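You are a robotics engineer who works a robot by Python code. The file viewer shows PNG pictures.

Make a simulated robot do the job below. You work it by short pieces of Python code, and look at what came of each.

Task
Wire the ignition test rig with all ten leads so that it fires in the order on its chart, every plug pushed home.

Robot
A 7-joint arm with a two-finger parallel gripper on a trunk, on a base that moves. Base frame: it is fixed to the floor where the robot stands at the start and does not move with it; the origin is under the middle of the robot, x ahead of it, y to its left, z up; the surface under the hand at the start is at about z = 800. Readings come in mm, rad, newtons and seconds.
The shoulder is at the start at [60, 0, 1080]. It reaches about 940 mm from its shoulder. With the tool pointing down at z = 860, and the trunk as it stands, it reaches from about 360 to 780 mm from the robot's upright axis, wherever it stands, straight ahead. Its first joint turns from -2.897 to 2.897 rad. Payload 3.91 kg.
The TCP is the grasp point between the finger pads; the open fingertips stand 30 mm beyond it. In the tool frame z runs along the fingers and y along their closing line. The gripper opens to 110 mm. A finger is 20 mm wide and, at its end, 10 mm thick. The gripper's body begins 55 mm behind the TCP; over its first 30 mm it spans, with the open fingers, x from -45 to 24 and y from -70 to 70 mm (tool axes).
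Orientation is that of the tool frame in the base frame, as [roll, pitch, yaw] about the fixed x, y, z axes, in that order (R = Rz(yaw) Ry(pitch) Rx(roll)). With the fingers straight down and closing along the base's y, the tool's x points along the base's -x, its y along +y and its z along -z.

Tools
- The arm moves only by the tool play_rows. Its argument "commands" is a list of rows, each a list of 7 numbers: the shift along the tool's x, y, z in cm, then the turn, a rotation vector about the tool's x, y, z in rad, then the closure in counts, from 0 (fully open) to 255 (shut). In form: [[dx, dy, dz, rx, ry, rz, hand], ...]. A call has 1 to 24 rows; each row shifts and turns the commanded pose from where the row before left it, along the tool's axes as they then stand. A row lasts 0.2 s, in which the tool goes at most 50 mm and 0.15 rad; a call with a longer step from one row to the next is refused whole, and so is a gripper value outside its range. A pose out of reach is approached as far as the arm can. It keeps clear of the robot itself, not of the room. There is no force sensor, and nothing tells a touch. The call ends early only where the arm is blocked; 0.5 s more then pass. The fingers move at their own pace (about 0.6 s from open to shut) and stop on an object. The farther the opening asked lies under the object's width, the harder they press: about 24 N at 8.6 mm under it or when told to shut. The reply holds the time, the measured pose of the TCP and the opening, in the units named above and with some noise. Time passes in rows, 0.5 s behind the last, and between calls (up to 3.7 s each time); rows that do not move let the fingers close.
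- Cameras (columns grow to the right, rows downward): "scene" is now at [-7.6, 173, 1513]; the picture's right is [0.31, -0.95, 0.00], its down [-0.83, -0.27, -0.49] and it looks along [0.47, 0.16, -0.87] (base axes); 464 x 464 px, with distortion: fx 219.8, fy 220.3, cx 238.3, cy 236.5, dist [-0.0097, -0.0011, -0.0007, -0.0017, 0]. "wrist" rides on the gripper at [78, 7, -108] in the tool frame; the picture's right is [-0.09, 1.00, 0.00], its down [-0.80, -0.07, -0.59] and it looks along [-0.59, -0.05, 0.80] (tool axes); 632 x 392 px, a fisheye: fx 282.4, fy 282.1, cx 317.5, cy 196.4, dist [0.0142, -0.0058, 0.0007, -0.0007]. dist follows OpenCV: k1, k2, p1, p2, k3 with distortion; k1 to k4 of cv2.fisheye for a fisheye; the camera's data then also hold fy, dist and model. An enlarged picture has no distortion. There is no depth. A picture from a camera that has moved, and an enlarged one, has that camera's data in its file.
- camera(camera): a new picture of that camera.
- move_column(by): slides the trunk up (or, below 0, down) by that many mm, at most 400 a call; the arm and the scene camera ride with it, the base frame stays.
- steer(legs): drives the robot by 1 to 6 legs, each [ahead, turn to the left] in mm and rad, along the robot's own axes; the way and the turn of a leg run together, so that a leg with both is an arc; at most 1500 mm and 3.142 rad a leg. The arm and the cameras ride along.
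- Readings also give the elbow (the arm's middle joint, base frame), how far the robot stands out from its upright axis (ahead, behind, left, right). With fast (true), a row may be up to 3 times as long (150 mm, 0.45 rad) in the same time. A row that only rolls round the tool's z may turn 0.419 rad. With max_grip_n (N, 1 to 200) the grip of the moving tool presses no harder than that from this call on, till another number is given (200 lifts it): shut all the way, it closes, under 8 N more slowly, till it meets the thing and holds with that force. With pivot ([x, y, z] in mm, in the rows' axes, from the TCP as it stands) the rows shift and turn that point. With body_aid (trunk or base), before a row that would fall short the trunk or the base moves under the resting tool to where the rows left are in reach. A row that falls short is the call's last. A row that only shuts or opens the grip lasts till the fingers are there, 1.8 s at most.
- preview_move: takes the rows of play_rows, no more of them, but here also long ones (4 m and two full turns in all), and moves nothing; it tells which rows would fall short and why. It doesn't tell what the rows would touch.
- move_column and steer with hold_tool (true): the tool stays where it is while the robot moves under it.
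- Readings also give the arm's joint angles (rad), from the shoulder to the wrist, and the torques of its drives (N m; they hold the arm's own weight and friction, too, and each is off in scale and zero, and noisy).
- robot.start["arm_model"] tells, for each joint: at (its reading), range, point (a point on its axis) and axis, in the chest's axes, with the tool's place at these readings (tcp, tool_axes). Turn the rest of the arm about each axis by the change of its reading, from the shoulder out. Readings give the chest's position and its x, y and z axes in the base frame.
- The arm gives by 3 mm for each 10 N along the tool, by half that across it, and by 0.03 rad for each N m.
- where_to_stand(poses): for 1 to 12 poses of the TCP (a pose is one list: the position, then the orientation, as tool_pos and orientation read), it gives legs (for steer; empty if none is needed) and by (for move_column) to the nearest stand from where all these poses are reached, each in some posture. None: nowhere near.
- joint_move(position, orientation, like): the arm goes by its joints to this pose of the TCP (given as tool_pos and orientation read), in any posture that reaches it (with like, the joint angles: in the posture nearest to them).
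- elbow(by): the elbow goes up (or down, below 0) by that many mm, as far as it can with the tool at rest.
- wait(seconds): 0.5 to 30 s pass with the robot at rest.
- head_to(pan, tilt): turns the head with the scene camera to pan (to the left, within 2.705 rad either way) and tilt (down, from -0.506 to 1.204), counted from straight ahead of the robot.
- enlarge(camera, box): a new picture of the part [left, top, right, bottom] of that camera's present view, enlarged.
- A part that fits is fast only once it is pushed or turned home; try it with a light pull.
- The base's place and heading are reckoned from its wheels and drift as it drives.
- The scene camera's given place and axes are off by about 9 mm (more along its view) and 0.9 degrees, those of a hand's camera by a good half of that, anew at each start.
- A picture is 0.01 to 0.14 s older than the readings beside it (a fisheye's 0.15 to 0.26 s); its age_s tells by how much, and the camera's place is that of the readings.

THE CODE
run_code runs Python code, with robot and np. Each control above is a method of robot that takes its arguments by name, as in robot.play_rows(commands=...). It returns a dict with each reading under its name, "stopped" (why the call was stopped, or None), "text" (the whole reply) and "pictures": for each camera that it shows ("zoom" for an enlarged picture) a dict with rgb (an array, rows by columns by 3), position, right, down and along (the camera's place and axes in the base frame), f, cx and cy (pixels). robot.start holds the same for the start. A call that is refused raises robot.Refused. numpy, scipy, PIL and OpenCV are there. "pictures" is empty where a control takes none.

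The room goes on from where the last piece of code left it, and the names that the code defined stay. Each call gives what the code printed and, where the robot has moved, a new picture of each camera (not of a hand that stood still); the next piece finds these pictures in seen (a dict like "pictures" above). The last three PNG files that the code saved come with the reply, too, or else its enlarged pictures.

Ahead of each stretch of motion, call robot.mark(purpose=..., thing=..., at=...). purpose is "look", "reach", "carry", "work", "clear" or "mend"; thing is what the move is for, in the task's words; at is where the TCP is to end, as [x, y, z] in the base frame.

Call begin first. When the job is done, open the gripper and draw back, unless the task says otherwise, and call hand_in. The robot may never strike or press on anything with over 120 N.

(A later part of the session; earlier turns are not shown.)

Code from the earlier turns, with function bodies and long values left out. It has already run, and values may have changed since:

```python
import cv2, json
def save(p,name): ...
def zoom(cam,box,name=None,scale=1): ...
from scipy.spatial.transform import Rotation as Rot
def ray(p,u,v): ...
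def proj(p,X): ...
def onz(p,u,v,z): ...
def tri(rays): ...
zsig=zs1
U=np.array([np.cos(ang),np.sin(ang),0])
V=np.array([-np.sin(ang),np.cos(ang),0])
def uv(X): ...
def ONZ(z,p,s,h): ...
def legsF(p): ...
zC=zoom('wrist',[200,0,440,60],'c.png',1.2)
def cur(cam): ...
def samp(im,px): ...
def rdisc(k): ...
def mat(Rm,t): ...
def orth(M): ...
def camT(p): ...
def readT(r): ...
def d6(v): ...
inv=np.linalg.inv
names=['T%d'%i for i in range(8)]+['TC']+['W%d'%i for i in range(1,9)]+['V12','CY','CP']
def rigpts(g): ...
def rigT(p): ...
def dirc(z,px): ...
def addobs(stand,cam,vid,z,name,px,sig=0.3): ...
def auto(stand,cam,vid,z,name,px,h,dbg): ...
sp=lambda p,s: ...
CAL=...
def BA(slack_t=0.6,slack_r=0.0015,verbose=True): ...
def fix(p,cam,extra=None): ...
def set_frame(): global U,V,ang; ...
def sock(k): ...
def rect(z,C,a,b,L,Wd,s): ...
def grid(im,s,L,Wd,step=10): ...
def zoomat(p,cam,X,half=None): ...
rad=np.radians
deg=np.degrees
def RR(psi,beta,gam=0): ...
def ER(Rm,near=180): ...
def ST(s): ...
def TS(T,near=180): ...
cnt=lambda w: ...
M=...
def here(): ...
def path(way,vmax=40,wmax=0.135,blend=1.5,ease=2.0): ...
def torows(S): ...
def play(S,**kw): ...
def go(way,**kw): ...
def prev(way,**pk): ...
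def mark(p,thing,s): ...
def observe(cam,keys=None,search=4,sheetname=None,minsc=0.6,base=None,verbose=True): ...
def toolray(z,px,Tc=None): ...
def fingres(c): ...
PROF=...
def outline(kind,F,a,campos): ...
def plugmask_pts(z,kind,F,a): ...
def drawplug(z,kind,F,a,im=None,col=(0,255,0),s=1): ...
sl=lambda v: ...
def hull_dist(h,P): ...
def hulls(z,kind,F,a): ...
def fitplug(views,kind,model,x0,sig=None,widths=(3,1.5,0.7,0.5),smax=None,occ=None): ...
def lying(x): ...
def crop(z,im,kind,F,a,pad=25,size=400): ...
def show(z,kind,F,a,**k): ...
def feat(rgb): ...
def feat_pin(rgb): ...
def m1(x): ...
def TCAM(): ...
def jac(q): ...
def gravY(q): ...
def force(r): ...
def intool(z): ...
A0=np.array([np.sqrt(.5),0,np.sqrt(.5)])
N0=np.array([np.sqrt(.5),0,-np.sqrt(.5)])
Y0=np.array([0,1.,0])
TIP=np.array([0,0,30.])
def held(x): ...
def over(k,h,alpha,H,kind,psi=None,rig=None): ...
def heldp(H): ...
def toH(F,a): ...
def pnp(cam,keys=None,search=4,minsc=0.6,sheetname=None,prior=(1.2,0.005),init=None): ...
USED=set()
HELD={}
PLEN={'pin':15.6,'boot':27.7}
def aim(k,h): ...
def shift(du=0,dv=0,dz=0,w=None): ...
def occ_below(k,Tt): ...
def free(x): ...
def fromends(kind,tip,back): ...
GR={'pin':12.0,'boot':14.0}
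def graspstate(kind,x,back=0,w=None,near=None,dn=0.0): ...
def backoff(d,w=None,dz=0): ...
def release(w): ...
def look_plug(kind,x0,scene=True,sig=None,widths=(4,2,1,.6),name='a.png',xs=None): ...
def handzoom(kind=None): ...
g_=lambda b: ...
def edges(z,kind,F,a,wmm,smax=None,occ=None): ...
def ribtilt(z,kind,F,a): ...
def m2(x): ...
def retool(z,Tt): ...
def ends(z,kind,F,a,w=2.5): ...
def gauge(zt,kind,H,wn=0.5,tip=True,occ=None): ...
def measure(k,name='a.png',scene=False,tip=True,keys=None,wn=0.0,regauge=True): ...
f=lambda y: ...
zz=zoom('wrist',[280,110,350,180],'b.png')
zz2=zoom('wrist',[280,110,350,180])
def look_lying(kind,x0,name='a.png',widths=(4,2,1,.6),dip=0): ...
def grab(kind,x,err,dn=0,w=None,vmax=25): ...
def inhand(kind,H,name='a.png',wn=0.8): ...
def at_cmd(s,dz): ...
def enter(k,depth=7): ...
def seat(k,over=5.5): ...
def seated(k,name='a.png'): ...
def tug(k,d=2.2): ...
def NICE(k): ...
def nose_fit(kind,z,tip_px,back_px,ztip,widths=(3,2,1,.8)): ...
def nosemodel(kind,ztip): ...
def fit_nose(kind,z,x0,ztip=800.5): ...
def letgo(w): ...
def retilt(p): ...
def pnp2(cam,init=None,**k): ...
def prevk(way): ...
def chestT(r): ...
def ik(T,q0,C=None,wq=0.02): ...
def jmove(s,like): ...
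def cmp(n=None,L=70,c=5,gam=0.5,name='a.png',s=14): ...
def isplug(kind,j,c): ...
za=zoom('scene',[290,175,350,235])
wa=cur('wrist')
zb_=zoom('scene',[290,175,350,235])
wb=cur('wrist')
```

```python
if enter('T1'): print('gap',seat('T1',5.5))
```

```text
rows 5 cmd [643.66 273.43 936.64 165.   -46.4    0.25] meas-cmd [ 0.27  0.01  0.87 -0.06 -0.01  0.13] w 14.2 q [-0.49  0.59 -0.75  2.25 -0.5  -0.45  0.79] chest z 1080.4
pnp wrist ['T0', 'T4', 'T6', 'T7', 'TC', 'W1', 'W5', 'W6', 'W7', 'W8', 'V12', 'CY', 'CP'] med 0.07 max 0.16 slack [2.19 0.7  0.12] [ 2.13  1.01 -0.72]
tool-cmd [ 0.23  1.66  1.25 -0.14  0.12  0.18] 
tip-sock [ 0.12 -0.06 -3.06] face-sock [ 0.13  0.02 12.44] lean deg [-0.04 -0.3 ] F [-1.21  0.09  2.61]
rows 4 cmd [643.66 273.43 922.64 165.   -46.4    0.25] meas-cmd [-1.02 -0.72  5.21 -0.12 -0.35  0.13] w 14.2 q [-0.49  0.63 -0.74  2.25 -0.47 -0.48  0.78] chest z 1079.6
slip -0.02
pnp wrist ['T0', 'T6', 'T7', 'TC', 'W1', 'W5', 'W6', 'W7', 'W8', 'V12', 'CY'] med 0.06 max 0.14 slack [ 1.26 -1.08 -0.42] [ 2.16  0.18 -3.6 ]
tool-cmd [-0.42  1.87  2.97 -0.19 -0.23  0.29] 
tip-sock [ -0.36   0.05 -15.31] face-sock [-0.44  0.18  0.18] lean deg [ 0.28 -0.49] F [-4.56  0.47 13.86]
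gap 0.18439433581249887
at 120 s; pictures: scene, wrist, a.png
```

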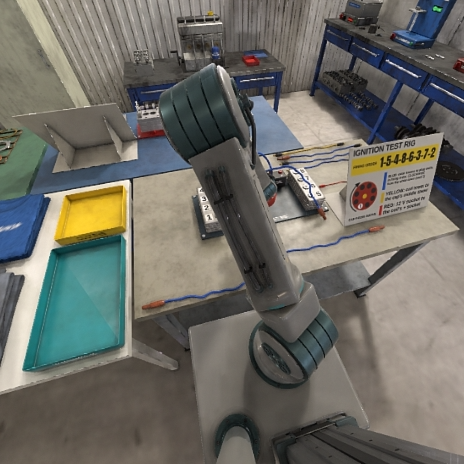

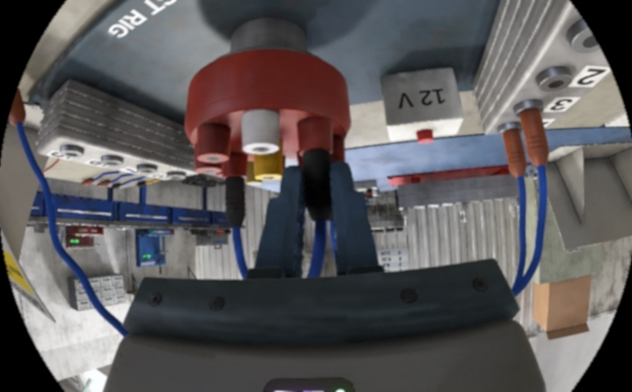

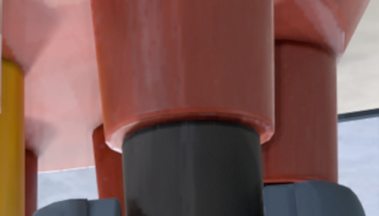

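```python
def more(k,d=2.5):
    play(np.array([shift(0,0,-d)]));return seated(k)
g=more('T1',2.5);print('gap',g)
if g<0.1: print('gap',tug('T1'))
```

```text
rows 1 cmd [643.66 273.43 920.14 165.   -46.4    0.25] meas-cmd [-1.03 -0.84  7.84 -0.28 -0.7   0.01] w 14.2 q [-0.49  0.63 -0.75  2.25 -0.46 -0.49  0.78] chest z 1079.7
slip -0.02
pnp wrist ['T0', 'T6', 'T7', 'TC', 'W1', 'W5', 'W6', 'W7', 'W8', 'V12', 'CY'] med 0.06 max 0.13 slack [ 1.07 -2.1  -0.39] [ 6.19  0.98 -3.44]
tool-cmd [-0.45  1.79  5.06 -0.14 -0.28  0.14] 
tip-sock [ -0.35   0.05 -15.71] face-sock [-0.45  0.15 -0.21] lean deg [ 0.36 -0.37] F [-3.36  0.83 17.64]
gap -0.20903974220186683
rows 2 cmd [643.66 273.43 930.09 165.   -46.4    0.25] meas-cmd [-0.48 -0.06 -3.29 -0.14  0.56  0.22] w 14.2 q [-0.48  0.62 -0.73  2.25 -0.49 -0.46  0.79] chest z 1080.7
slip 0.03
pnp wrist ['T0', 'T6', 'T7', 'TC', 'W1', 'W5', 'W6', 'W7', 'W8', 'V12', 'CY'] med 0.07 max 0.14 slack [ 1.29 -2.34  0.08] [-0.38  1.37 -2.97]
tool-cmd [-0.12  1.73 -4.87 -0.13  0.58  0.27] 
tip-sock [ -0.47   0.03 -15.72] face-sock [-0.33  0.1  -0.22] lean deg [-0.51 -0.27] F [-2.89  0.04 -6.12]
gap -0.22025235207058813
at 122 s; pictures: scene, wrist, a.png
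```

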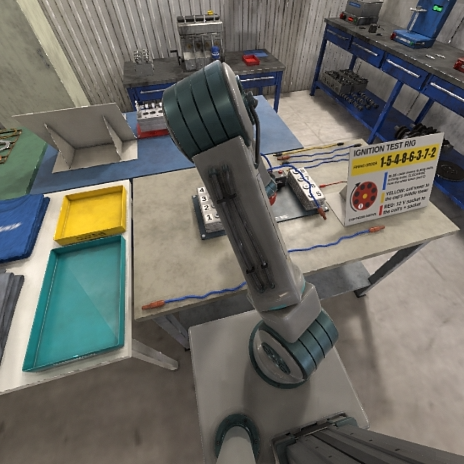

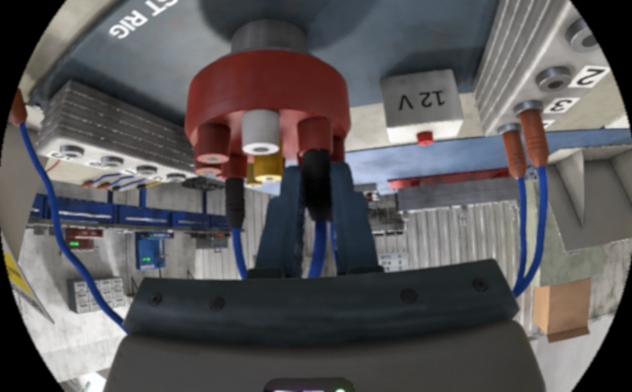

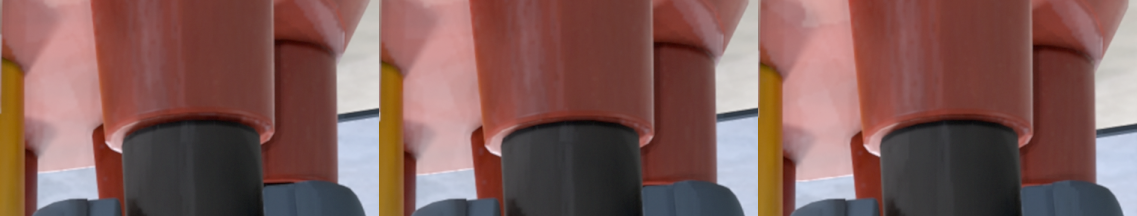

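```python
Sv,xs=pnp('scene',search=4);SS=xs
zb=fix(zoomat(Sv,'scene',onz(Sv,322,213,820),24),'scene',xs)
c=nose_fit('boot',Sv,(325.5,219.5),(319,208),801);print(c)
Wv=fix(cur('wrist'),'wrist',HELD['slack']);BP=fit_nose('boot',zb,c[0])
za=fix(zoomat(Wv,'wrist',free(BP)[0],30),'wrist',HELD['slack'])
x,e=fitplug([za,zb],'boot',free,BP,widths=(3,1.5,.8),sig=[5,5,2,5,5]);print(x,e)
save(np.hstack([show(za,'boot',*free(x)),show(zb,'boot',*free(x))]),'a.png')
S0f=fix(zsig,'scene',sl('S0'));Tz=rigT(CAL['rig'][1])@inv(rigT(CAL['rig'][0]))@camT(S0f);S0f['position']=Tz[:3,3];S0f['right'],S0f['down'],S0f['along']=Tz[:3,0],Tz[:3,1],Tz[:3,2]
for n,a,b in[('TL',(76,97),(351.5,148)),('BL',(20,336),(344,226)),('BR',(349,361),(419,213))]:
    X,e=tri([ray(S0f,*a),ray(Sv,*b)]);print(n,uv(X),e)
zs=zoom('scene',[280,120,460,260],'b.png',1.5)
```

```text
pnp scene ['W6', 'W7', 'CP'] med 0.09 max 0.12 slack [-0.03 -0.16  0.31] [-0.25 -0.36 -0.04]
[array([ 527.85,    7.89,  822.92, -122.84,   52.49]), array([546.06,  -9.72, 798.88, 172.76,  -4.4 ])]
plug [ 531.55    6.5   822.13 -125.32   51.52] (253, 0.11082175581073082, 0.7509881422924901)
[ 531.5     6.12  821.65 -123.39   52.39] (544, 0.10384745207724955, 0.6654411764705882)
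TL [ 603.96  -58.74 1071.44] [0.9319012820847568, 0.9319012820846387]
BL [465.64 -63.98 799.1 ] [1.3951598062018609, 1.3951598062018005]
BR [ 524.63 -598.47  672.11] [12.979452546591249, 12.979452546591322]
at 122 s; pictures: a.png, b.png
```

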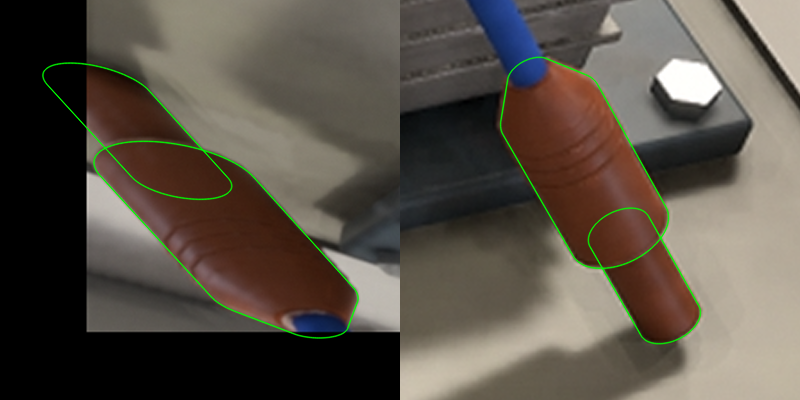

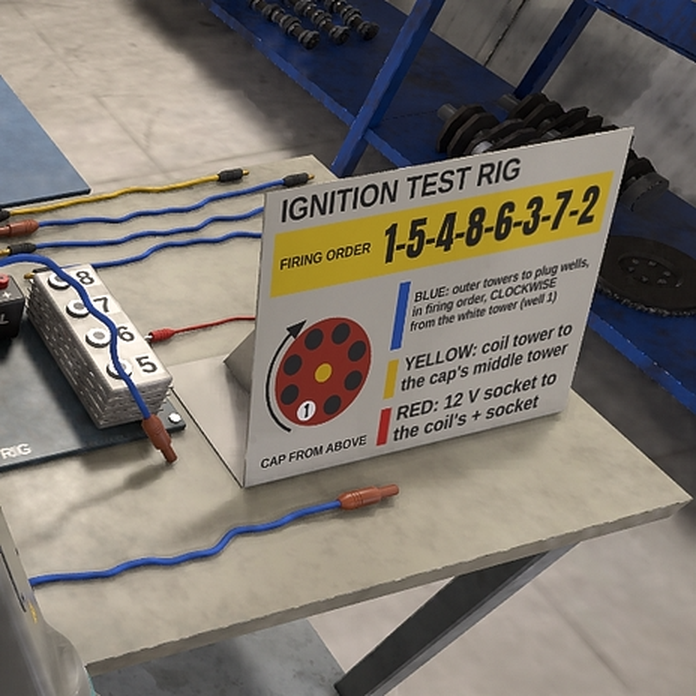

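```python
def graspstate(kind,x,back=0,w=None,near=None,dn=0.0,rho=0):
    F,a=free(x);near=M['psi'] if near is None else near;Rm=Rot.from_rotvec(a*rad(rho)).as_matrix()@RR(x[3],45-x[4])
    tip=F-a*GR[kind]+dn*(Rm@N0)-back*Rm[:,2];return np.r_[uv(tip),ER(Rm,near),w if w is not None else (32 if kind=='pin' else 38)]
def boxpts(x,y,z,d=8):
    ax=[np.linspace(a,b,max(2,int(abs(b-a)/d)+1)) for a,b in(x,y,z)];P=np.stack(np.meshgrid(*ax,indexing='ij'),-1);k=np.zeros(P.shape[:3],bool);k[[0,-1]]=1;k[:,[0,-1]]=1;k[:,:,[0,-1]]=1;return P[k]
def cylpts(r,z,d=10): return np.array([[r*np.cos(t),r*np.sin(t),h] for t in np.linspace(0,6.28,28) for h in np.arange(z[0],z[1]+1,d)])
def gripper(w):
    return {'fingers':np.vstack([boxpts((-10,10),(s*w/2,s*(w/2+t)),z,4) for s in(-1,1) for t,z in[(10,(0,30)),(16,(-55,0))]]),
     'body':np.vstack([boxpts((-24,24),(-68,68),(-105,-55)),boxpts((-52,-24),(-22,22),(-110,-72))]),'camera':boxpts((68,118),(-10,25),(-142,-92)),
     'wrist':np.vstack([cylpts(44,(-140,-105)),cylpts(58,(-260,-140))])}
def dbox(P,lo,hi): return np.linalg.norm(np.maximum(np.maximum(np.array(lo)-P,P-np.array(hi)),0),axis=1)
def dcyl(P,c,r,top): return np.hypot(np.maximum(np.hypot(P[:,0]-c[0],P[:,1]-c[1])-r,0),np.maximum(P[:,2]-top,0))
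def room(P):
    """distances of points (u,v,z) to the fixed things; coordinates are those of the front stand"""
    o=uv(sock('TC'))-[660,236,918];P=P-o;d={}
    e=np.array([139,0,272.]);e/=np.linalg.norm(e);n=np.array([e[2],0,-e[0]]);Q=P-[465,0,799];d['chart']=dbox(np.stack([Q@n,P[:,1],Q@e],1),[0,-490,0],[4,-60,306])
    d['table']=P[:,2]-799;d['bankL']=dbox(P,[578,412,799],[792,494,871]);d['bankR']=dbox(P,[578,-22,799],[792,60,871]);d['cap']=dcyl(P,(660,236),60,893)
    d['towers']=np.min([dcyl(P,uv(sock(k)-0)[:2]-o[:2],13 if k[0]=='W' else 10,sock(k)[2]-o[2]) for k in names],0)
    d['12V']=dbox(P,[748,310,799],[802,386,863]);d['coil']=dbox(P,[750,85,799],[805,172,869])
    pl=[np.minimum(dcyl(P,uv(sock(k))[:2]-o[:2],9.4 if k[0]=='W' else 7.7,sock(k)[2]-o[2]+(38 if k[0]=='W' else 33)),dcyl(P,uv(sock(k))[:2]-o[:2],4,sock(k)[2]-o[2]+70)) for k in USED]
    d['plugs']=np.min(pl,0);return d
def clear(S,skip=(),lim=40):
    best={}
    for i,s in enumerate(np.atleast_2d(S)):
        T=ST(s);w=s[6] if len(s)>6 else 18
        for part,P in gripper(max(w,15)).items():
            Pw=P@T[:3,:3].T+T[:3,3];Pw=np.stack([Pw@U,Pw@V,Pw[:,2]],1)
            for k,d in room(Pw).items():
                if k not in skip and d.min()<best.get((part,k),(lim,))[0]: best[(part,k)]=(round(float(d.min())),i)
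    print('clearances',{f'{a}-{b}':v for (a,b),v in best.items()})
BP=x
for rho in(0,50,60):
    g=graspstate('boot',BP,dn=-3,rho=rho,near=200);gh=graspstate('boot',BP,back=55,rho=rho,near=200);print(rho,g);clear([g,gh])
w5=over('W5',27.6+9,-10,[14,-.3,3,0,0],'boot');clear([w5,w5-[0,0,37,0,0,0]])
g=graspstate('boot',BP,dn=-3,rho=55,near=180);gh=graspstate('boot',BP,back=55,rho=55,near=180)
way=[list(backoff(55,23)),[505,250,1000,165,-40,0,32],[470,120,930,170,-30,gh[5]*.7,38],list(gh)]
clear(path(way));prev(way)
prevk(way+[g,g+[0,5,90,0,0,0,0],w5+[-20,0,25,0,0,0],w5,w5-[0,0,47,0,0,0]])
```

```text
0 [537.51  15.24 830.91 236.61  -7.39   0.    38.  ]
clearances {'fingers-table': (31, 0), 'fingers-bankR': (8, 0), 'fingers-towers': (36, 0), 'body-chart': (0, 1), 'camera-chart': (34, 0), 'wrist-chart': (12, 0), 'fingers-chart': (31, 1)}
50 [538.96  13.26 831.56 193.26 -18.66  27.87  38.  ]
clearances {'fingers-table': (16, 0), 'fingers-bankR': (24, 0)}
60 [539.02  12.82 831.82 182.7  -23.93  31.91  38.  ]
clearances {'fingers-table': (14, 0), 'fingers-bankR': (29, 0)}
clearances {'body-chart': (36, 1), 'fingers-bankR': (11, 1), 'fingers-towers': (7, 1)}
clearances {'fingers-cap': (37, 0), 'fingers-towers': (19, 0), 'fingers-plugs': (0, 0)}
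13 every row is in reach
every row is in reach
at 122 s; pictures: scene, wrist
```

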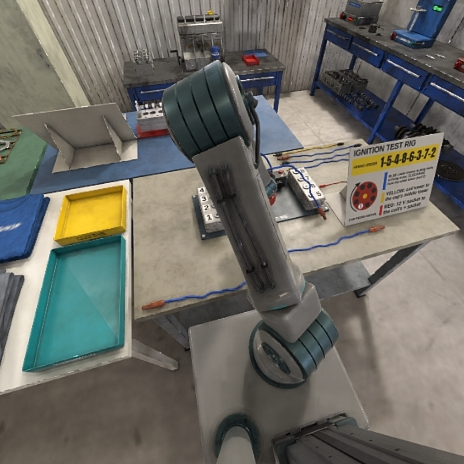

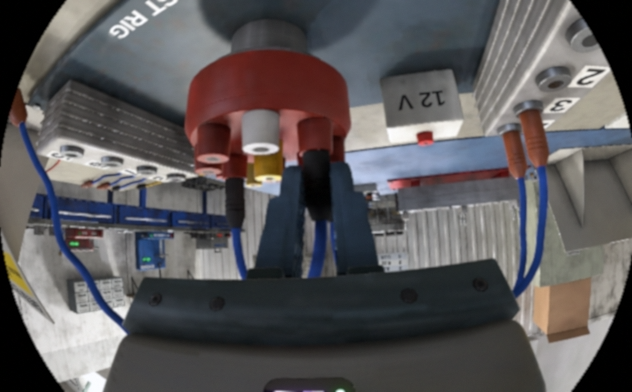

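```python
mark('clear','black plug in its tower',backoff(55));letgo(23)
mark('reach','boot of the third blue lead',gh)
r=go(way)
x,err=look_plug('boot',BP,scene=False,sig=[3,3,2,2,2])
```

```text
rows 2 cmd [643.66 273.43 927.89 165.   -46.4    0.25] meas-cmd [-0.08  0.66  1.02 -0.03 -0.01  0.05] w 22.7 q [-0.48  0.62 -0.74  2.25 -0.48 -0.47  0.78] chest z 1081.1
rows 13 cmd [512.94  35.85 877.16 188.09 -21.16  29.99] meas-cmd [ 0.62  0.27 -1.17 -0.13 -0.14 -0.  ] w 37.0 q [-0.1   0.83 -0.92  2.2  -0.94 -0.54  0.34] chest z 1080.9
plug [ 531.08    5.88  825.38 -122.9    52.91] (297, 0.06234218151482827, 0.7946127946127947) tool-cmd [ 2.02 -0.4  -0.68 -0.21 -0.34 -0.11]
at 125 s; pictures: scene, wrist, a.png
```

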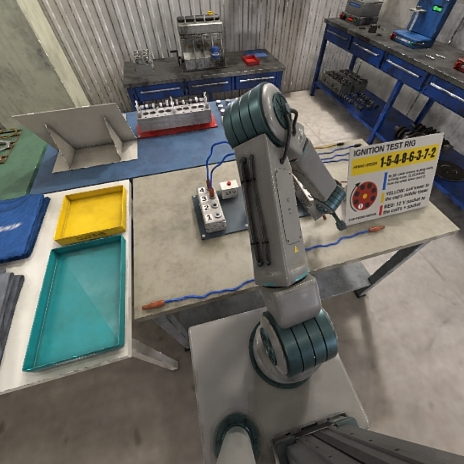

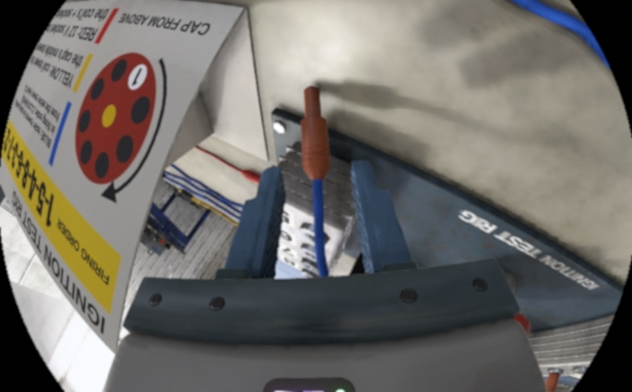

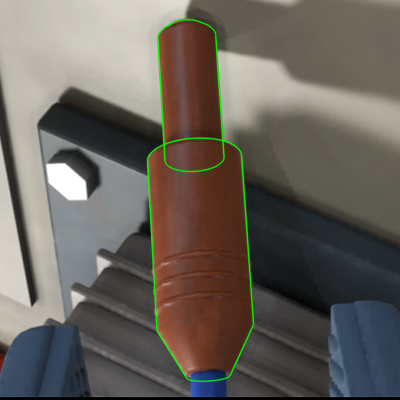

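```python
def grab(kind,x,err,dn=0,w=None,vmax=25,rho=0,zcmd=None):
    g=graspstate(kind,x,dn=dn,w=w,rho=rho);g[:3]-=err[:3]
    if zcmd: g[2]=zcmd
    S=path([list(g)],vmax=vmax);S[1:,6]=g[6];c=g.copy();c[6]=0
    r=play(np.vstack([S,c]));print('F',force(r));return r
r=grab('boot',x,err*[.8,.8,1,0,0,0],dn=-3,rho=55)
inhand('boot',[14,0,3,0,0],wn=0.6)
print(ribtilt(HELD['zt0'],'boot',*held(HELD['H'])))
```

```text
rows 6 cmd [536.86  13.11 836.19 188.38 -21.55  29.61] meas-cmd [ 0.28 -1.57 -0.81  0.06  0.05 -0.2 ] w 18.0 q [-0.01  0.95 -0.85  2.07 -0.91 -0.57  0.35] chest z 1080.9
F [-1.4   0.76  1.04]
in hand [15.48 -0.03  1.63 -0.88  0.45] tip n 1.21 left [-0.01  0.  ] (0.10371419413738373, 0.656934306569343)
(np.float64(8.25), 0.64)
at 127 s; pictures: scene, wrist, a.png
```

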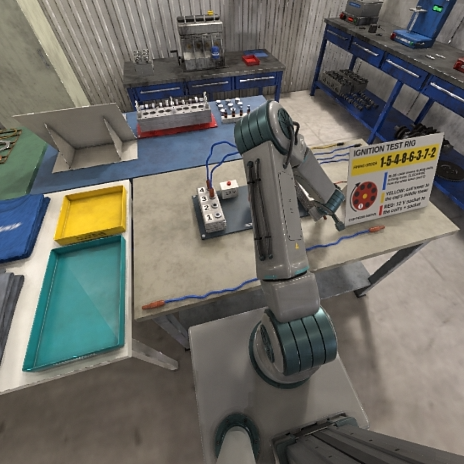

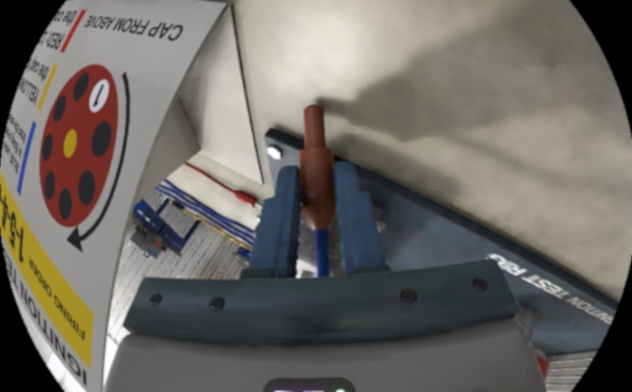

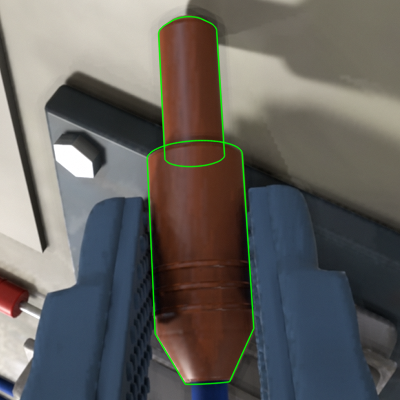

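```python
s=over('W5',27.6+9,-12,HELD['H'],'boot')
way=[[540,22,915,178,-32,16],[575,33,958,170,-42,3],list(s+[-3,0,14,0,0,0]),list(s)]
clear(path(way,vmax=30));prev(way)
mark('carry','boot of the third blue lead to well 5',s)
r=go(way,vmax=30)
measure('W5',scene=True,wn=0.3);cmp(L=90,c=6,s=11,name='b.png')
```

```text
clearances {'fingers-table': (33, 0), 'fingers-bankR': (30, 0)}
8 every row is in reach
rows 9 cmd [608.61  35.62 927.63 168.   -44.12   0.45] meas-cmd [ 0.39  0.35  0.01  0.19  0.06 -0.01] w 18.0 q [ 0.21  0.7  -0.63  1.97 -1.22 -0.7   1.03] chest z 1080.0
pnp wrist ['T0', 'T6', 'T7', 'TC', 'W5', 'W6', 'W7', 'CY', 'CP'] med 0.05 max 0.19 slack [-0.56 -0.6   0.33] [ 5.14 -0.97 -2.13]
in hand [15.46  0.03  1.8  -0.64 -0.03] tip n 1.49 left [0. 0.] (0.0731120842477141, 0.7676348547717843)
tool-cmd [ 0.68 -0.12 -1.48  0.17  0.26  0.  ] 
tip-sock [ 0.18 -0.19  7.52] face-sock [ 0.46 -0.01 35.15] lean deg [-0.59 -0.37] F [-0.89  0.12  0.57]
pnp scene ['T0', 'T4', 'T7', 'TC', 'W1', 'W2', 'V12', 'CP'] med 0.13 max 0.28 slack [-0.26 -0.03 -0.15] [-0.27 -0.05 -0.58]
at 129 s; pictures: scene, wrist, a.png, b.png
```

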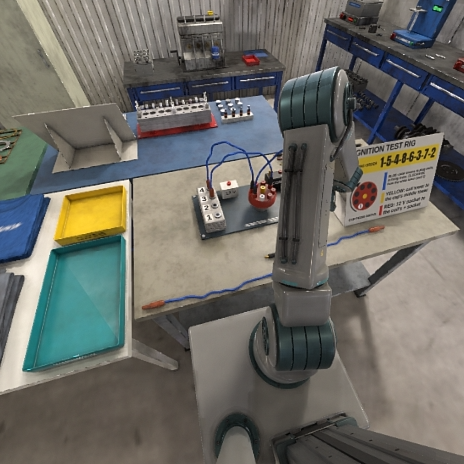

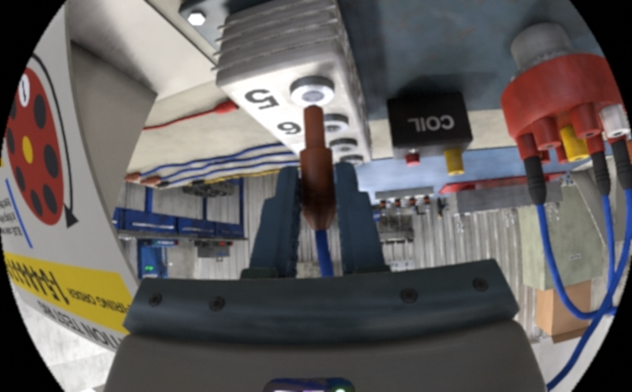

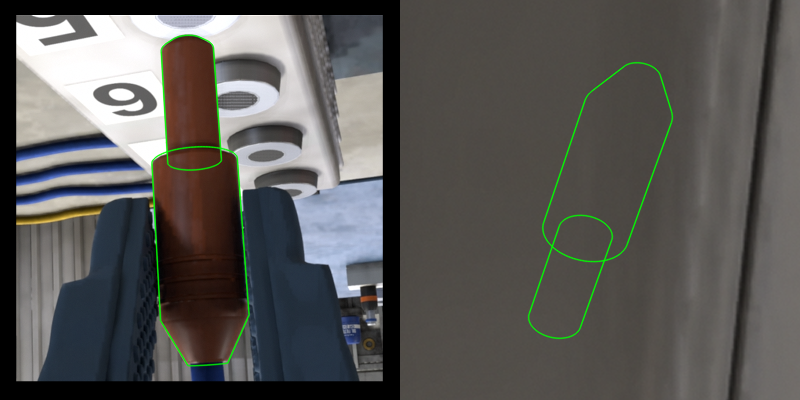

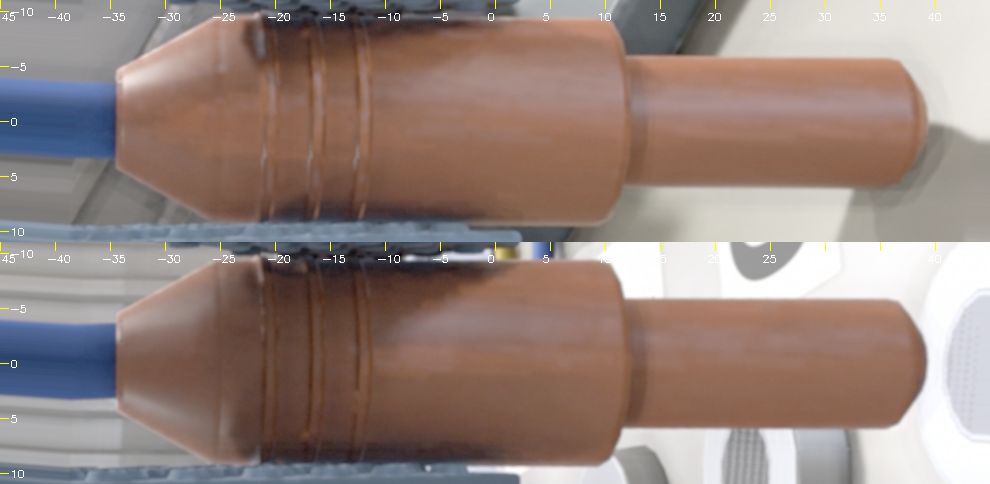

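```python
if enter('W5',9): print('gap',seat('W5',10))
```

```text
rows 6 cmd [607.99  35.53 911.13 168.   -44.62  -0.04] meas-cmd [ 0.2  -0.59  0.38  0.11  0.1   0.14] w 18.0 q [ 0.23  0.74 -0.62  1.97 -1.17 -0.72  0.98] chest z 1080.0
pnp wrist ['T0', 'T6', 'CY', 'CP'] med 0.05 max 0.18 slack [-0.64  1.74  0.66] [ 3.61 -1.39 -0.66]
tool-cmd [-0.07 -0.15  1.35  0.21  0.22  0.03] 
tip-sock [-0.72 -0.07 -6.17] face-sock [-0.74 -0.05 21.46] lean deg [ 0.04 -0.04] F [-2.35  0.33  0.78]
rows 7 cmd [607.99  35.53 882.5  168.   -44.62  -0.04] meas-cmd [-0.67 -0.14  9.16  0.3  -1.1   0.06] w 18.0 q [ 0.23  0.8  -0.62  1.98 -1.07 -0.77  0.91] chest z 1080.5
slip -0.01
pnp wrist ['CP'] med 0.00 max 0.00 slack [-0.38 -1.66  0.56] [ 5.62  0.07 -1.35]
tool-cmd [-1.77 -0.4   8.07  0.4  -0.83  0.01] 
tip-sock [ -1.64  -0.47 -28.11] face-sock [-2.16 -0.36 -0.48] lean deg [ 1.07 -0.22] F [-3.61  2.09 19.53]
gap -0.47654812671567015
at 132 s; pictures: scene, wrist, a.png
```

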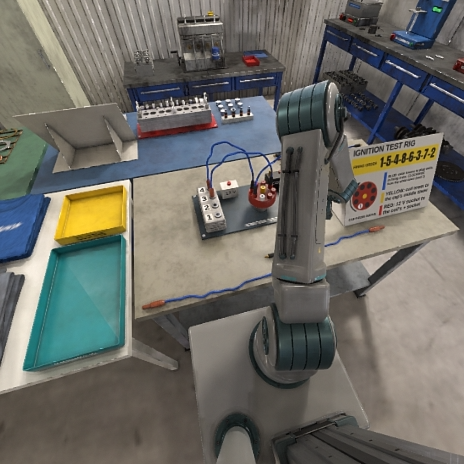

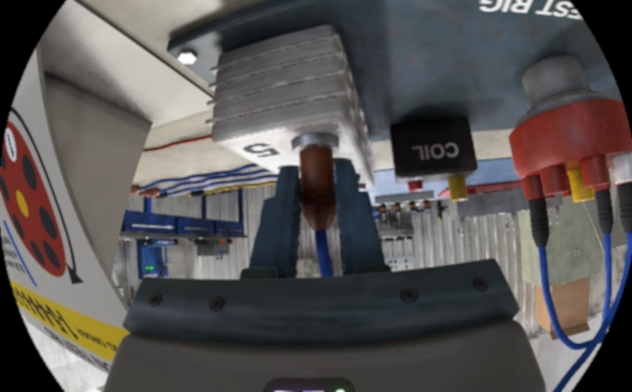

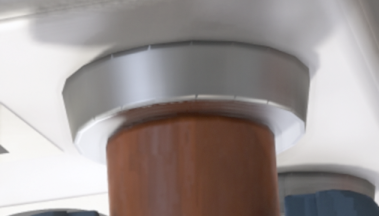

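```python
def strip(z,H,kind,r):
    F,a=held(H);v=z['position']-F;e1=v-a*(v@a);e1/=np.linalg.norm(e1);e2=np.cross(a,e1)
    th=rad(np.linspace(-40,40,120));t=np.arange(-4,9,0.04);P=F+a*t[:,None,None]+r*(np.cos(th)[None,:,None]*e1+np.sin(th)[None,:,None]*e2)
    return (255*(samp(z['rgb'].astype(np.float32),proj(z,P.reshape(-1,3))).reshape(len(t),len(th),3)/255)**.6).astype(np.uint8)
def collar(z,H,kind='boot'):
    a=strip(z,H,kind,PROF[kind][4][1]);b=strip(z,H,kind,13 if kind=='boot' else 9);im=np.hstack([a,b]).copy()
    for t in range(-3,9): cv2.line(im,(115,int((t+4)/.04)),(125,int((t+4)/.04)),(255,255,0) if t else (0,255,0),1)
    return im
H4=np.array([15.41,-0.3,4.38,0.89,-0.16]);REFC=[collar(intool(zz),H4),collar(intool(zz2),H4)]
def collarpic(name='a.png'):
    z=intool(zoom('wrist',[280,110,350,180]));save(np.hstack(REFC+[collar(z,HELD['H'])]),name)
collarpic()
```

```text
at 132 s; pictures: a.png
```

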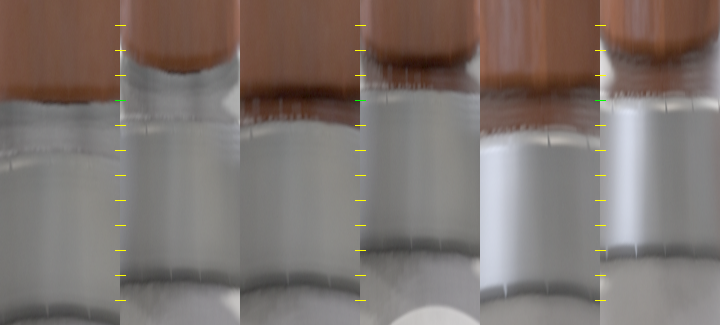

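```python
prevc=collar(intool(zoom('wrist',[280,110,350,180])),HELD['H'])
print(more('W5',3));z=intool(zoom('wrist',[280,110,350,180]));save(np.hstack([REFC[1],prevc,collar(z,HELD['H'])]),'b.png')
```

```text
rows 1 cmd [607.99  35.53 879.5  168.   -44.62  -0.04] meas-cmd [-0.82 -0.08 12.1   0.15 -1.22  0.1 ] w 18.0 q [ 0.23  0.8  -0.62  1.98 -1.07 -0.77  0.9 ] chest z 1080.4
slip 0.00
pnp wrist ['CP'] med 0.00 max 0.00 slack [-0.37 -1.61  0.56] [ 5.37  0.09 -1.27]
tool-cmd [-0.5   0.45 11.44  0.23 -0.98  0.15] 
tip-sock [ -0.28   0.26 -27.74] face-sock [-0.86  0.45 -0.11] lean deg [ 1.19 -0.4 ] F [-5.34  1.16 24.89]
-0.11308934116300406
at 133 s; pictures: scene, wrist, a.png, b.png
```

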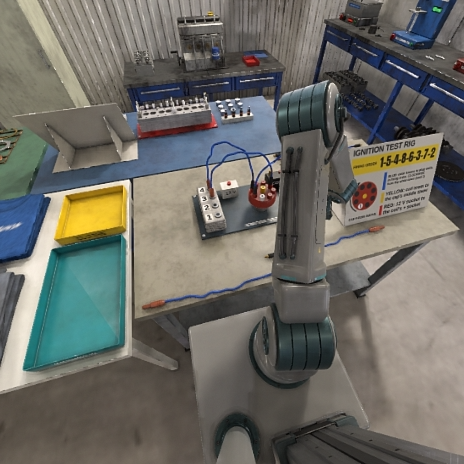

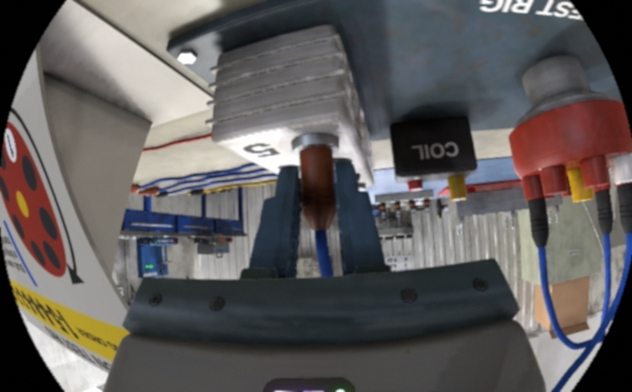

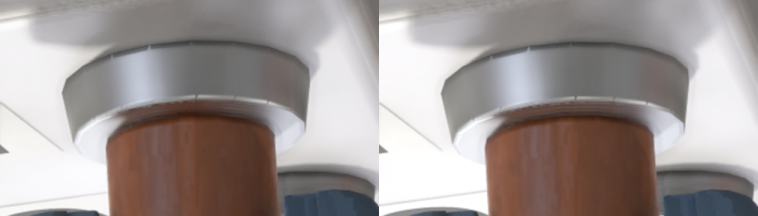

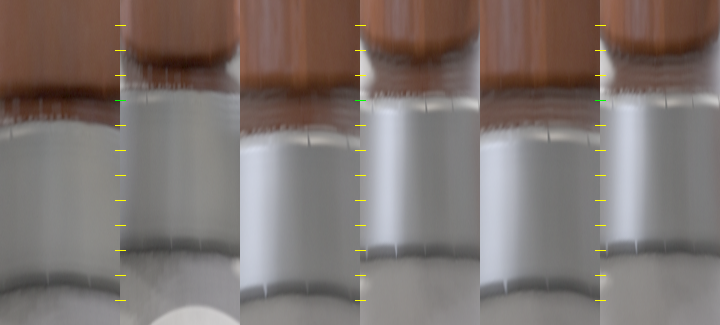

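```python
print('gap',tug('W5',2.0))
Sv,xs=pnp('scene',search=4);SS=xs
zCf=fix(zC,'wrist',sl('W1'));X=uv(ONZ(zCf,(70,265),1.2,804.3));x5,e=fitplug([zCf],'pin',lambda y:lying([y[0],y[1],804.3,y[2]]),[X[0],X[1],270]);print(x5,e)
X5=np.array([x5[0],x5[1],804.5,x5[2],0]);g=graspstate('pin',X5,near=270,dn=2);gh=g.copy();gh[2]=868
way=[list(backoff(55,27)),[470,110,985,195,-20,0,28],[380,220,930,255,30,0,28],list(gh)]
clear(path(way));prevk(way+[g]);prev(way)
```

```text
rows 2 cmd [607.99  35.53 894.41 168.   -44.62  -0.04] meas-cmd [-0.83  0.42  0.05  0.17 -0.3   0.14] w 18.0 q [ 0.23  0.78 -0.62  1.98 -1.1  -0.75  0.93] chest z 1079.0
slip 0.00
pnp wrist ['CP'] med 0.00 max 0.00 slack [-0.44 -1.04  0.59] [ 2.58 -0.32 -0.26]
tool-cmd [-0.64 -0.18 -2.67  0.22  0.01  0.11] 
tip-sock [ -1.15  -0.19 -26.92] face-sock [-1.26 -0.11  0.72] lean deg [ 0.23 -0.15] F [-2.93  1.76  0.06]
gap 0.7184949189288545
pnp scene ['T0', 'T4', 'T7', 'TC', 'W1', 'W2', 'V12'] med 0.06 max 0.23 slack [0.02 0.23 0.  ] [-0.03 -0.35 -0.76]
[343.91 243.71 269.78] (163, 0.22558765396416336, 0.4785276073619632)
clearances {'fingers-bankR': (24, 0), 'fingers-towers': (19, 0), 'fingers-plugs': (0, 0)}
would fall short: row 4, 5 (row 4: joint 4 at its end (1 is at the shoulder); short by 49.0 mm and 0.192 rad; the last pose is in reach with the trunk moved by 50.0 mm; with body_aid the robot looks for a place from which the rows are in reach)
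21 would fall short: row 19, 20, 21 (row 19: joint 4 at its end (1 is at the shoulder); short by 16.0 mm and 0.07 rad; the last pose is in reach with the trunk moved by -200.0 mm; with body_aid the robot looks for a place from which the rows are in reach)
at 133 s; pictures: scene, wrist, a.png
```

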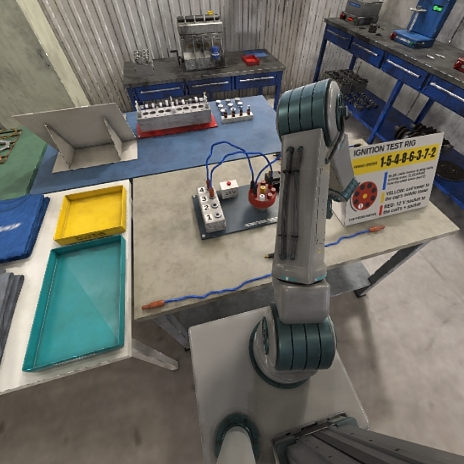

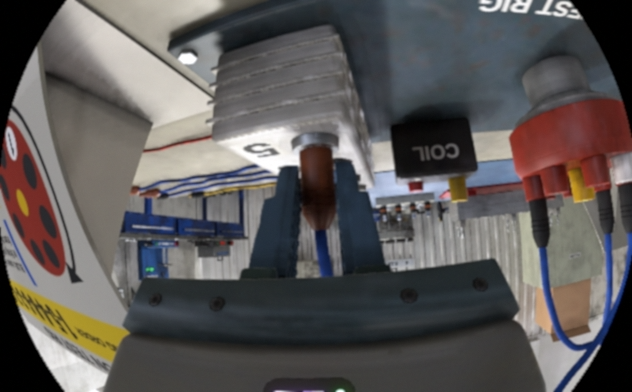

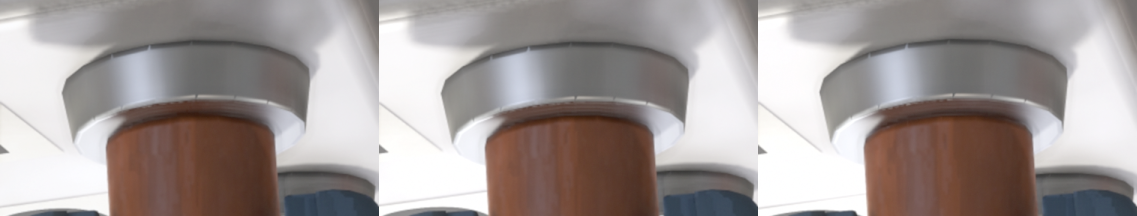

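```python
def column(by,**k):
    z0=M['last']['chest position'][2];r=robot.move_column(by=by,**k);dz=r['chest position'][2]-z0
    if not k.get('hold_tool'): M['T'][2,3]+=dz
    M.update(last=r,q=np.array(r['joint angles']));print(r['stopped'],dz,r['trunk travel left (down, up)'],'meas-cmd',TS(readT(r),M['psi'])-here());return r
way=[list(backoff(55,27)),[500,70,925,178,-35,0,28]]
clear(path(way))
mark('clear','boot in well 5',way[-1]);letgo(27)
r=go(way)
mark('reach','black plug of the fourth blue lead',gh)
r=column(83)
gh=g.copy();gh[2]=858;gh[4]=50
way=[[420,190,930,240,20,0,28],list(gh)]
clear(path(way));prev(way);prev(way+[list(g)])
```

```text
clearances {'fingers-bankR': (22, 0), 'fingers-towers': (17, 0), 'fingers-plugs': (0, 0)}
rows 2 cmd [607.99  35.53 892.41 168.   -44.62  -0.04] meas-cmd [ 0.63  0.05 -0.24  0.17 -0.07  0.14] w 27.4 q [ 0.23  0.79 -0.62  1.98 -1.1  -0.75  0.93] chest z 1079.4
rows 6 cmd [500.  70. 925. 178. -35.   0.] meas-cmd [-0.72  0.15  0.51 -0.22  0.05 -0.07] w 27.4 q [ 0.23  0.57 -0.73  2.18 -1.54 -0.78  0.97] chest z 1079.9
None 80.5 [-608.0, 2.0] meas-cmd [ 0.35 -2.18  2.91 -0.22  0.05 -0.07]
clearances {}
19 every row is in reach
20 every row is in reach
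at 137 s; pictures: scene, wrist
```

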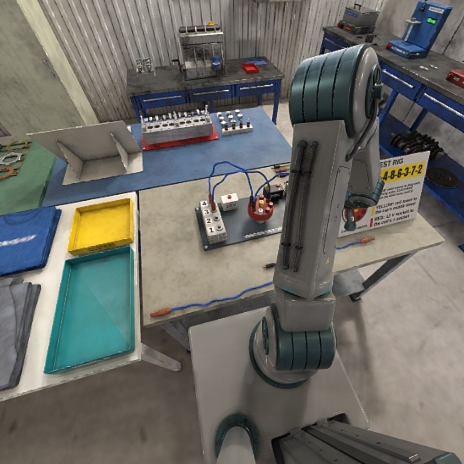

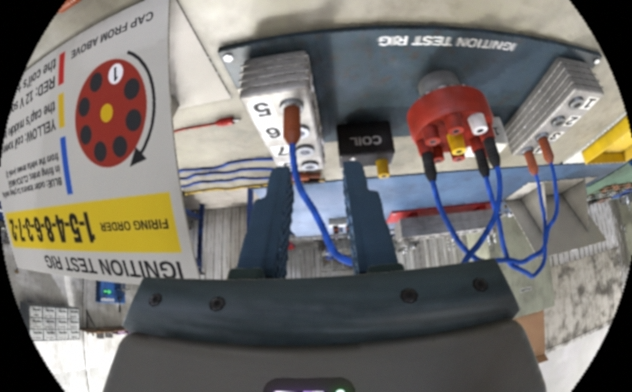

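```python
M['T'][2,3]+=2.5
r=go(way)
x,err,Wv=look_lying('pin',X5,widths=(6,4,2,1,.6))
```

```text
rows 19 cmd [343.95 255.71 858.   269.78  50.     0.  ] meas-cmd [-1.73 -0.76  0.08 -0.26 -0.1   0.06] w 31.6 q [-1.07  1.27 -0.75  2.54 -2.27 -0.01  1.27] chest z 1162.7
plug [343.65 242.34 805.46 269.48   0.  ] (142, 0.02353530866055728, 0.8309859154929577) [ 0. -0.] tool-cmd [-1.34 -0.9  -0.86 -0.27 -0.12 -0.01]
at 142 s; pictures: scene, wrist, a.png
```

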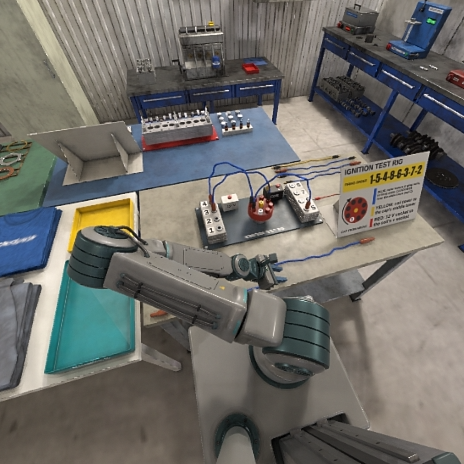

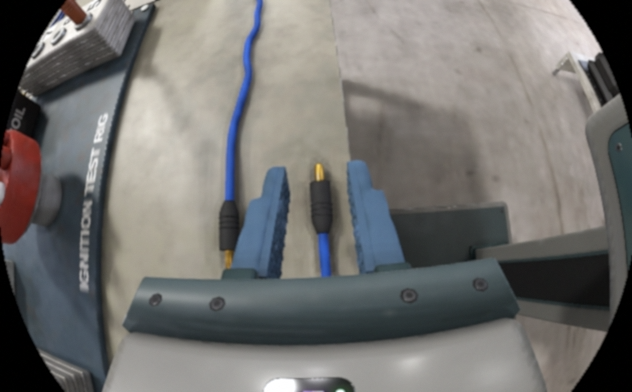

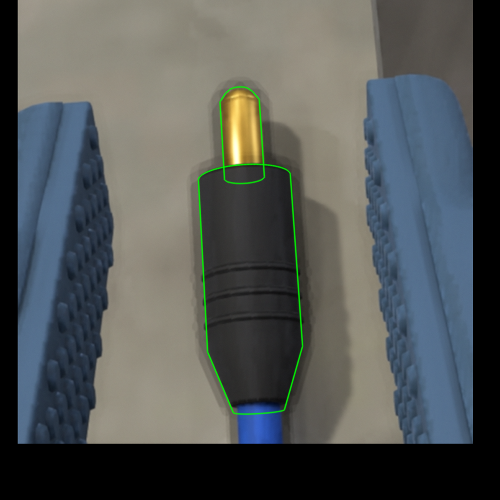

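```python
r=grab('pin',x,err,dn=1.3,w=27)
inhand('pin',[12,0,-1.5,0,0])
s=over('T7',15.5+9,25,HELD['H'],'pin');print(s)
way=[[385,245,870,266,38],[500,205,985,235,-15],list(s+[-14,-5,24,2,2,0]),list(s)]
clear(path(way));prev(way)
```

```text
rows 5 cmd [345.1  255.24 807.62 269.48  45.    -0.  ] meas-cmd [-0.98 -0.92 -0.86  0.12 -0.08  0.27] w 14.1 q [-0.84  1.26 -0.56  2.48 -2.28  0.18  1.26] chest z 1162.7
F [-1.43 -1.21  0.31]
in hand [11.8  -0.17 -1.05  0.16 -0.36] tip n -1.00 left [-0.   -0.01] (0.1284880465536313, 0.6149732620320856)
[619.97 219.29 947.05 205.   -45.16  -0.36]
clearances {'fingers-table': (10, 0), 'fingers-towers': (29, 17), 'fingers-plugs': (37, 17)}
18 every row is in reach
at 144 s; pictures: scene, wrist, a.png
```

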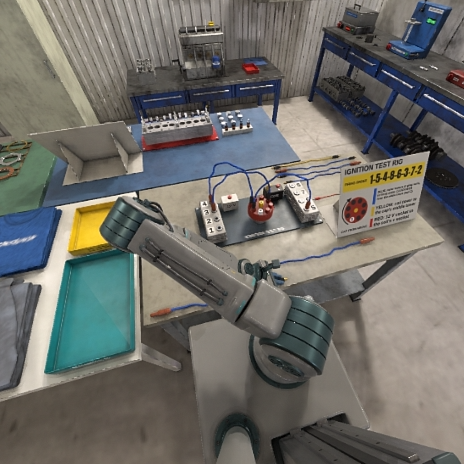

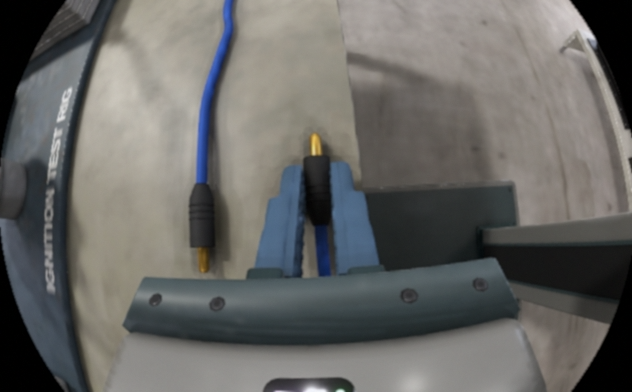

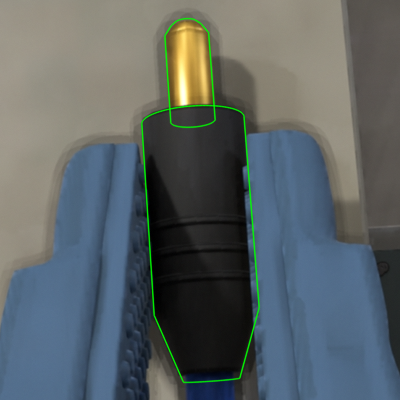

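```python
s=over('T7',15.5+9,18,HELD['H'],'pin')
way=[[385,245,870,266,38],[500,205,985,232,-15],list(s+[-16,-4,24,2,2,0]),list(s)]
mark('carry','black plug of the fourth blue lead to the tower for well 2',s)
r=go(way);print(r['t'])
measure('T7',scene=True,wn=0.3);cmp(name='b.png')
```

```text
rows 19 cmd [619.93 219.41 947.05 198.   -45.16  -0.36] meas-cmd [-0.36 -1.26  0.64  0.01 -0.1   0.02] w 14.1 q [ 0.18  0.73 -0.4   2.12 -1.19 -0.84  0.58] chest z 1162.5
147.8
pnp wrist ['T0', 'T4', 'T6', 'T7', 'W1', 'W2', 'W6', 'W7', 'W8', 'CY', 'CP'] med 0.05 max 0.19 slack [ 0.04 -2.02  0.63] [ 2.1  -0.71 -2.93]
in hand [12.06 -0.2   5.02 10.45 -0.3 ] tip n 7.87 left [ 0.02 -0.01] (0.2951979092977115, 0.3835616438356164)
tool-cmd [ 0.63  0.11 -1.98  0.16  0.02  0.11] 
tip-sock [-7.75 -2.7   6.99] face-sock [-5.12 -1.82 22.24] lean deg [-9.73 -3.23] F [-2.03 -0.21  1.35]
pnp scene ['T0', 'T4', 'TC', 'W1', 'W2', 'V12'] med 0.11 max 0.22 slack [ 0.45  0.43 -0.68] [ 0.31 -1.02 -0.17]
at 148 s; pictures: scene, wrist, a.png, b.png
```

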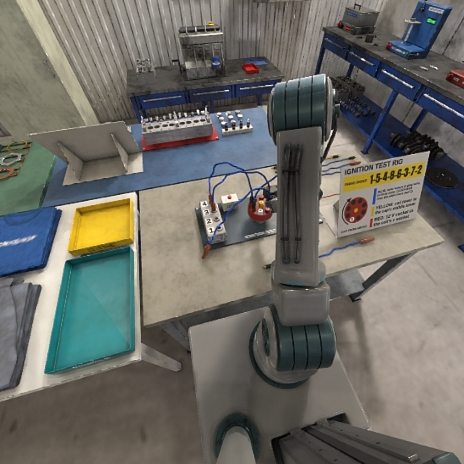

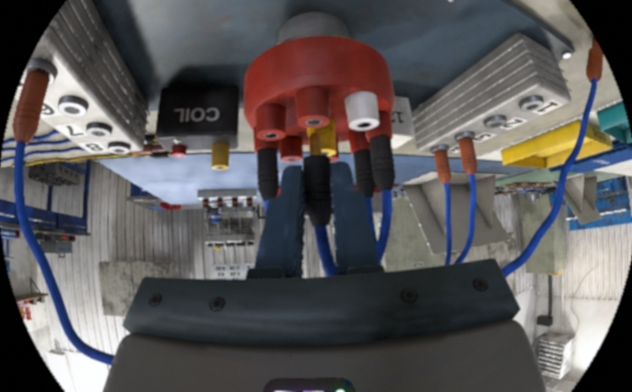

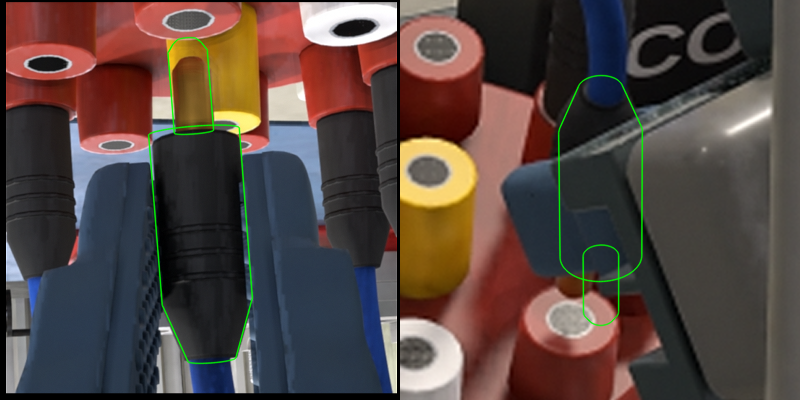

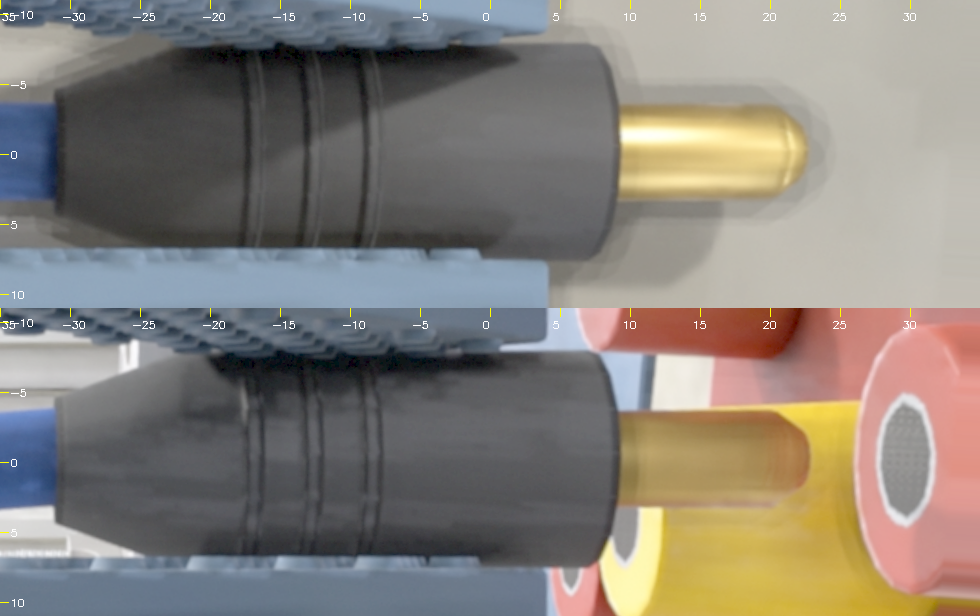

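```python
def keepH(dt=0.45):
    H=HELD['H0'].copy();Lp=PLEN[HELD['kind']]+19;H[2]+=dt*19/Lp;H[3]+=deg(dt/Lp);HELD['H']=H
keepH();measure('T7',scene=True,regauge=False)
```

```text
pnp wrist ['T0', 'T4', 'T6', 'T7', 'W1', 'W2', 'W6', 'W7', 'W8', 'CY', 'CP'] med 0.05 max 0.17 slack [ 0.04 -2.01  0.61] [ 2.16 -0.69 -2.97]
tool-cmd [ 0.62  0.11 -1.97  0.16  0.03  0.11] 
tip-sock [ 0.2  -0.08  7.03] face-sock [ 0.39  0.01 22.53] lean deg [-0.7  -0.34] F [-2.03 -0.21  1.35]
pnp scene ['T0', 'T4', 'TC', 'W1', 'W2', 'V12'] med 0.11 max 0.22 slack [ 0.45  0.44 -0.67] [ 0.33 -1.01 -0.22]
at 148 s; pictures: a.png
```

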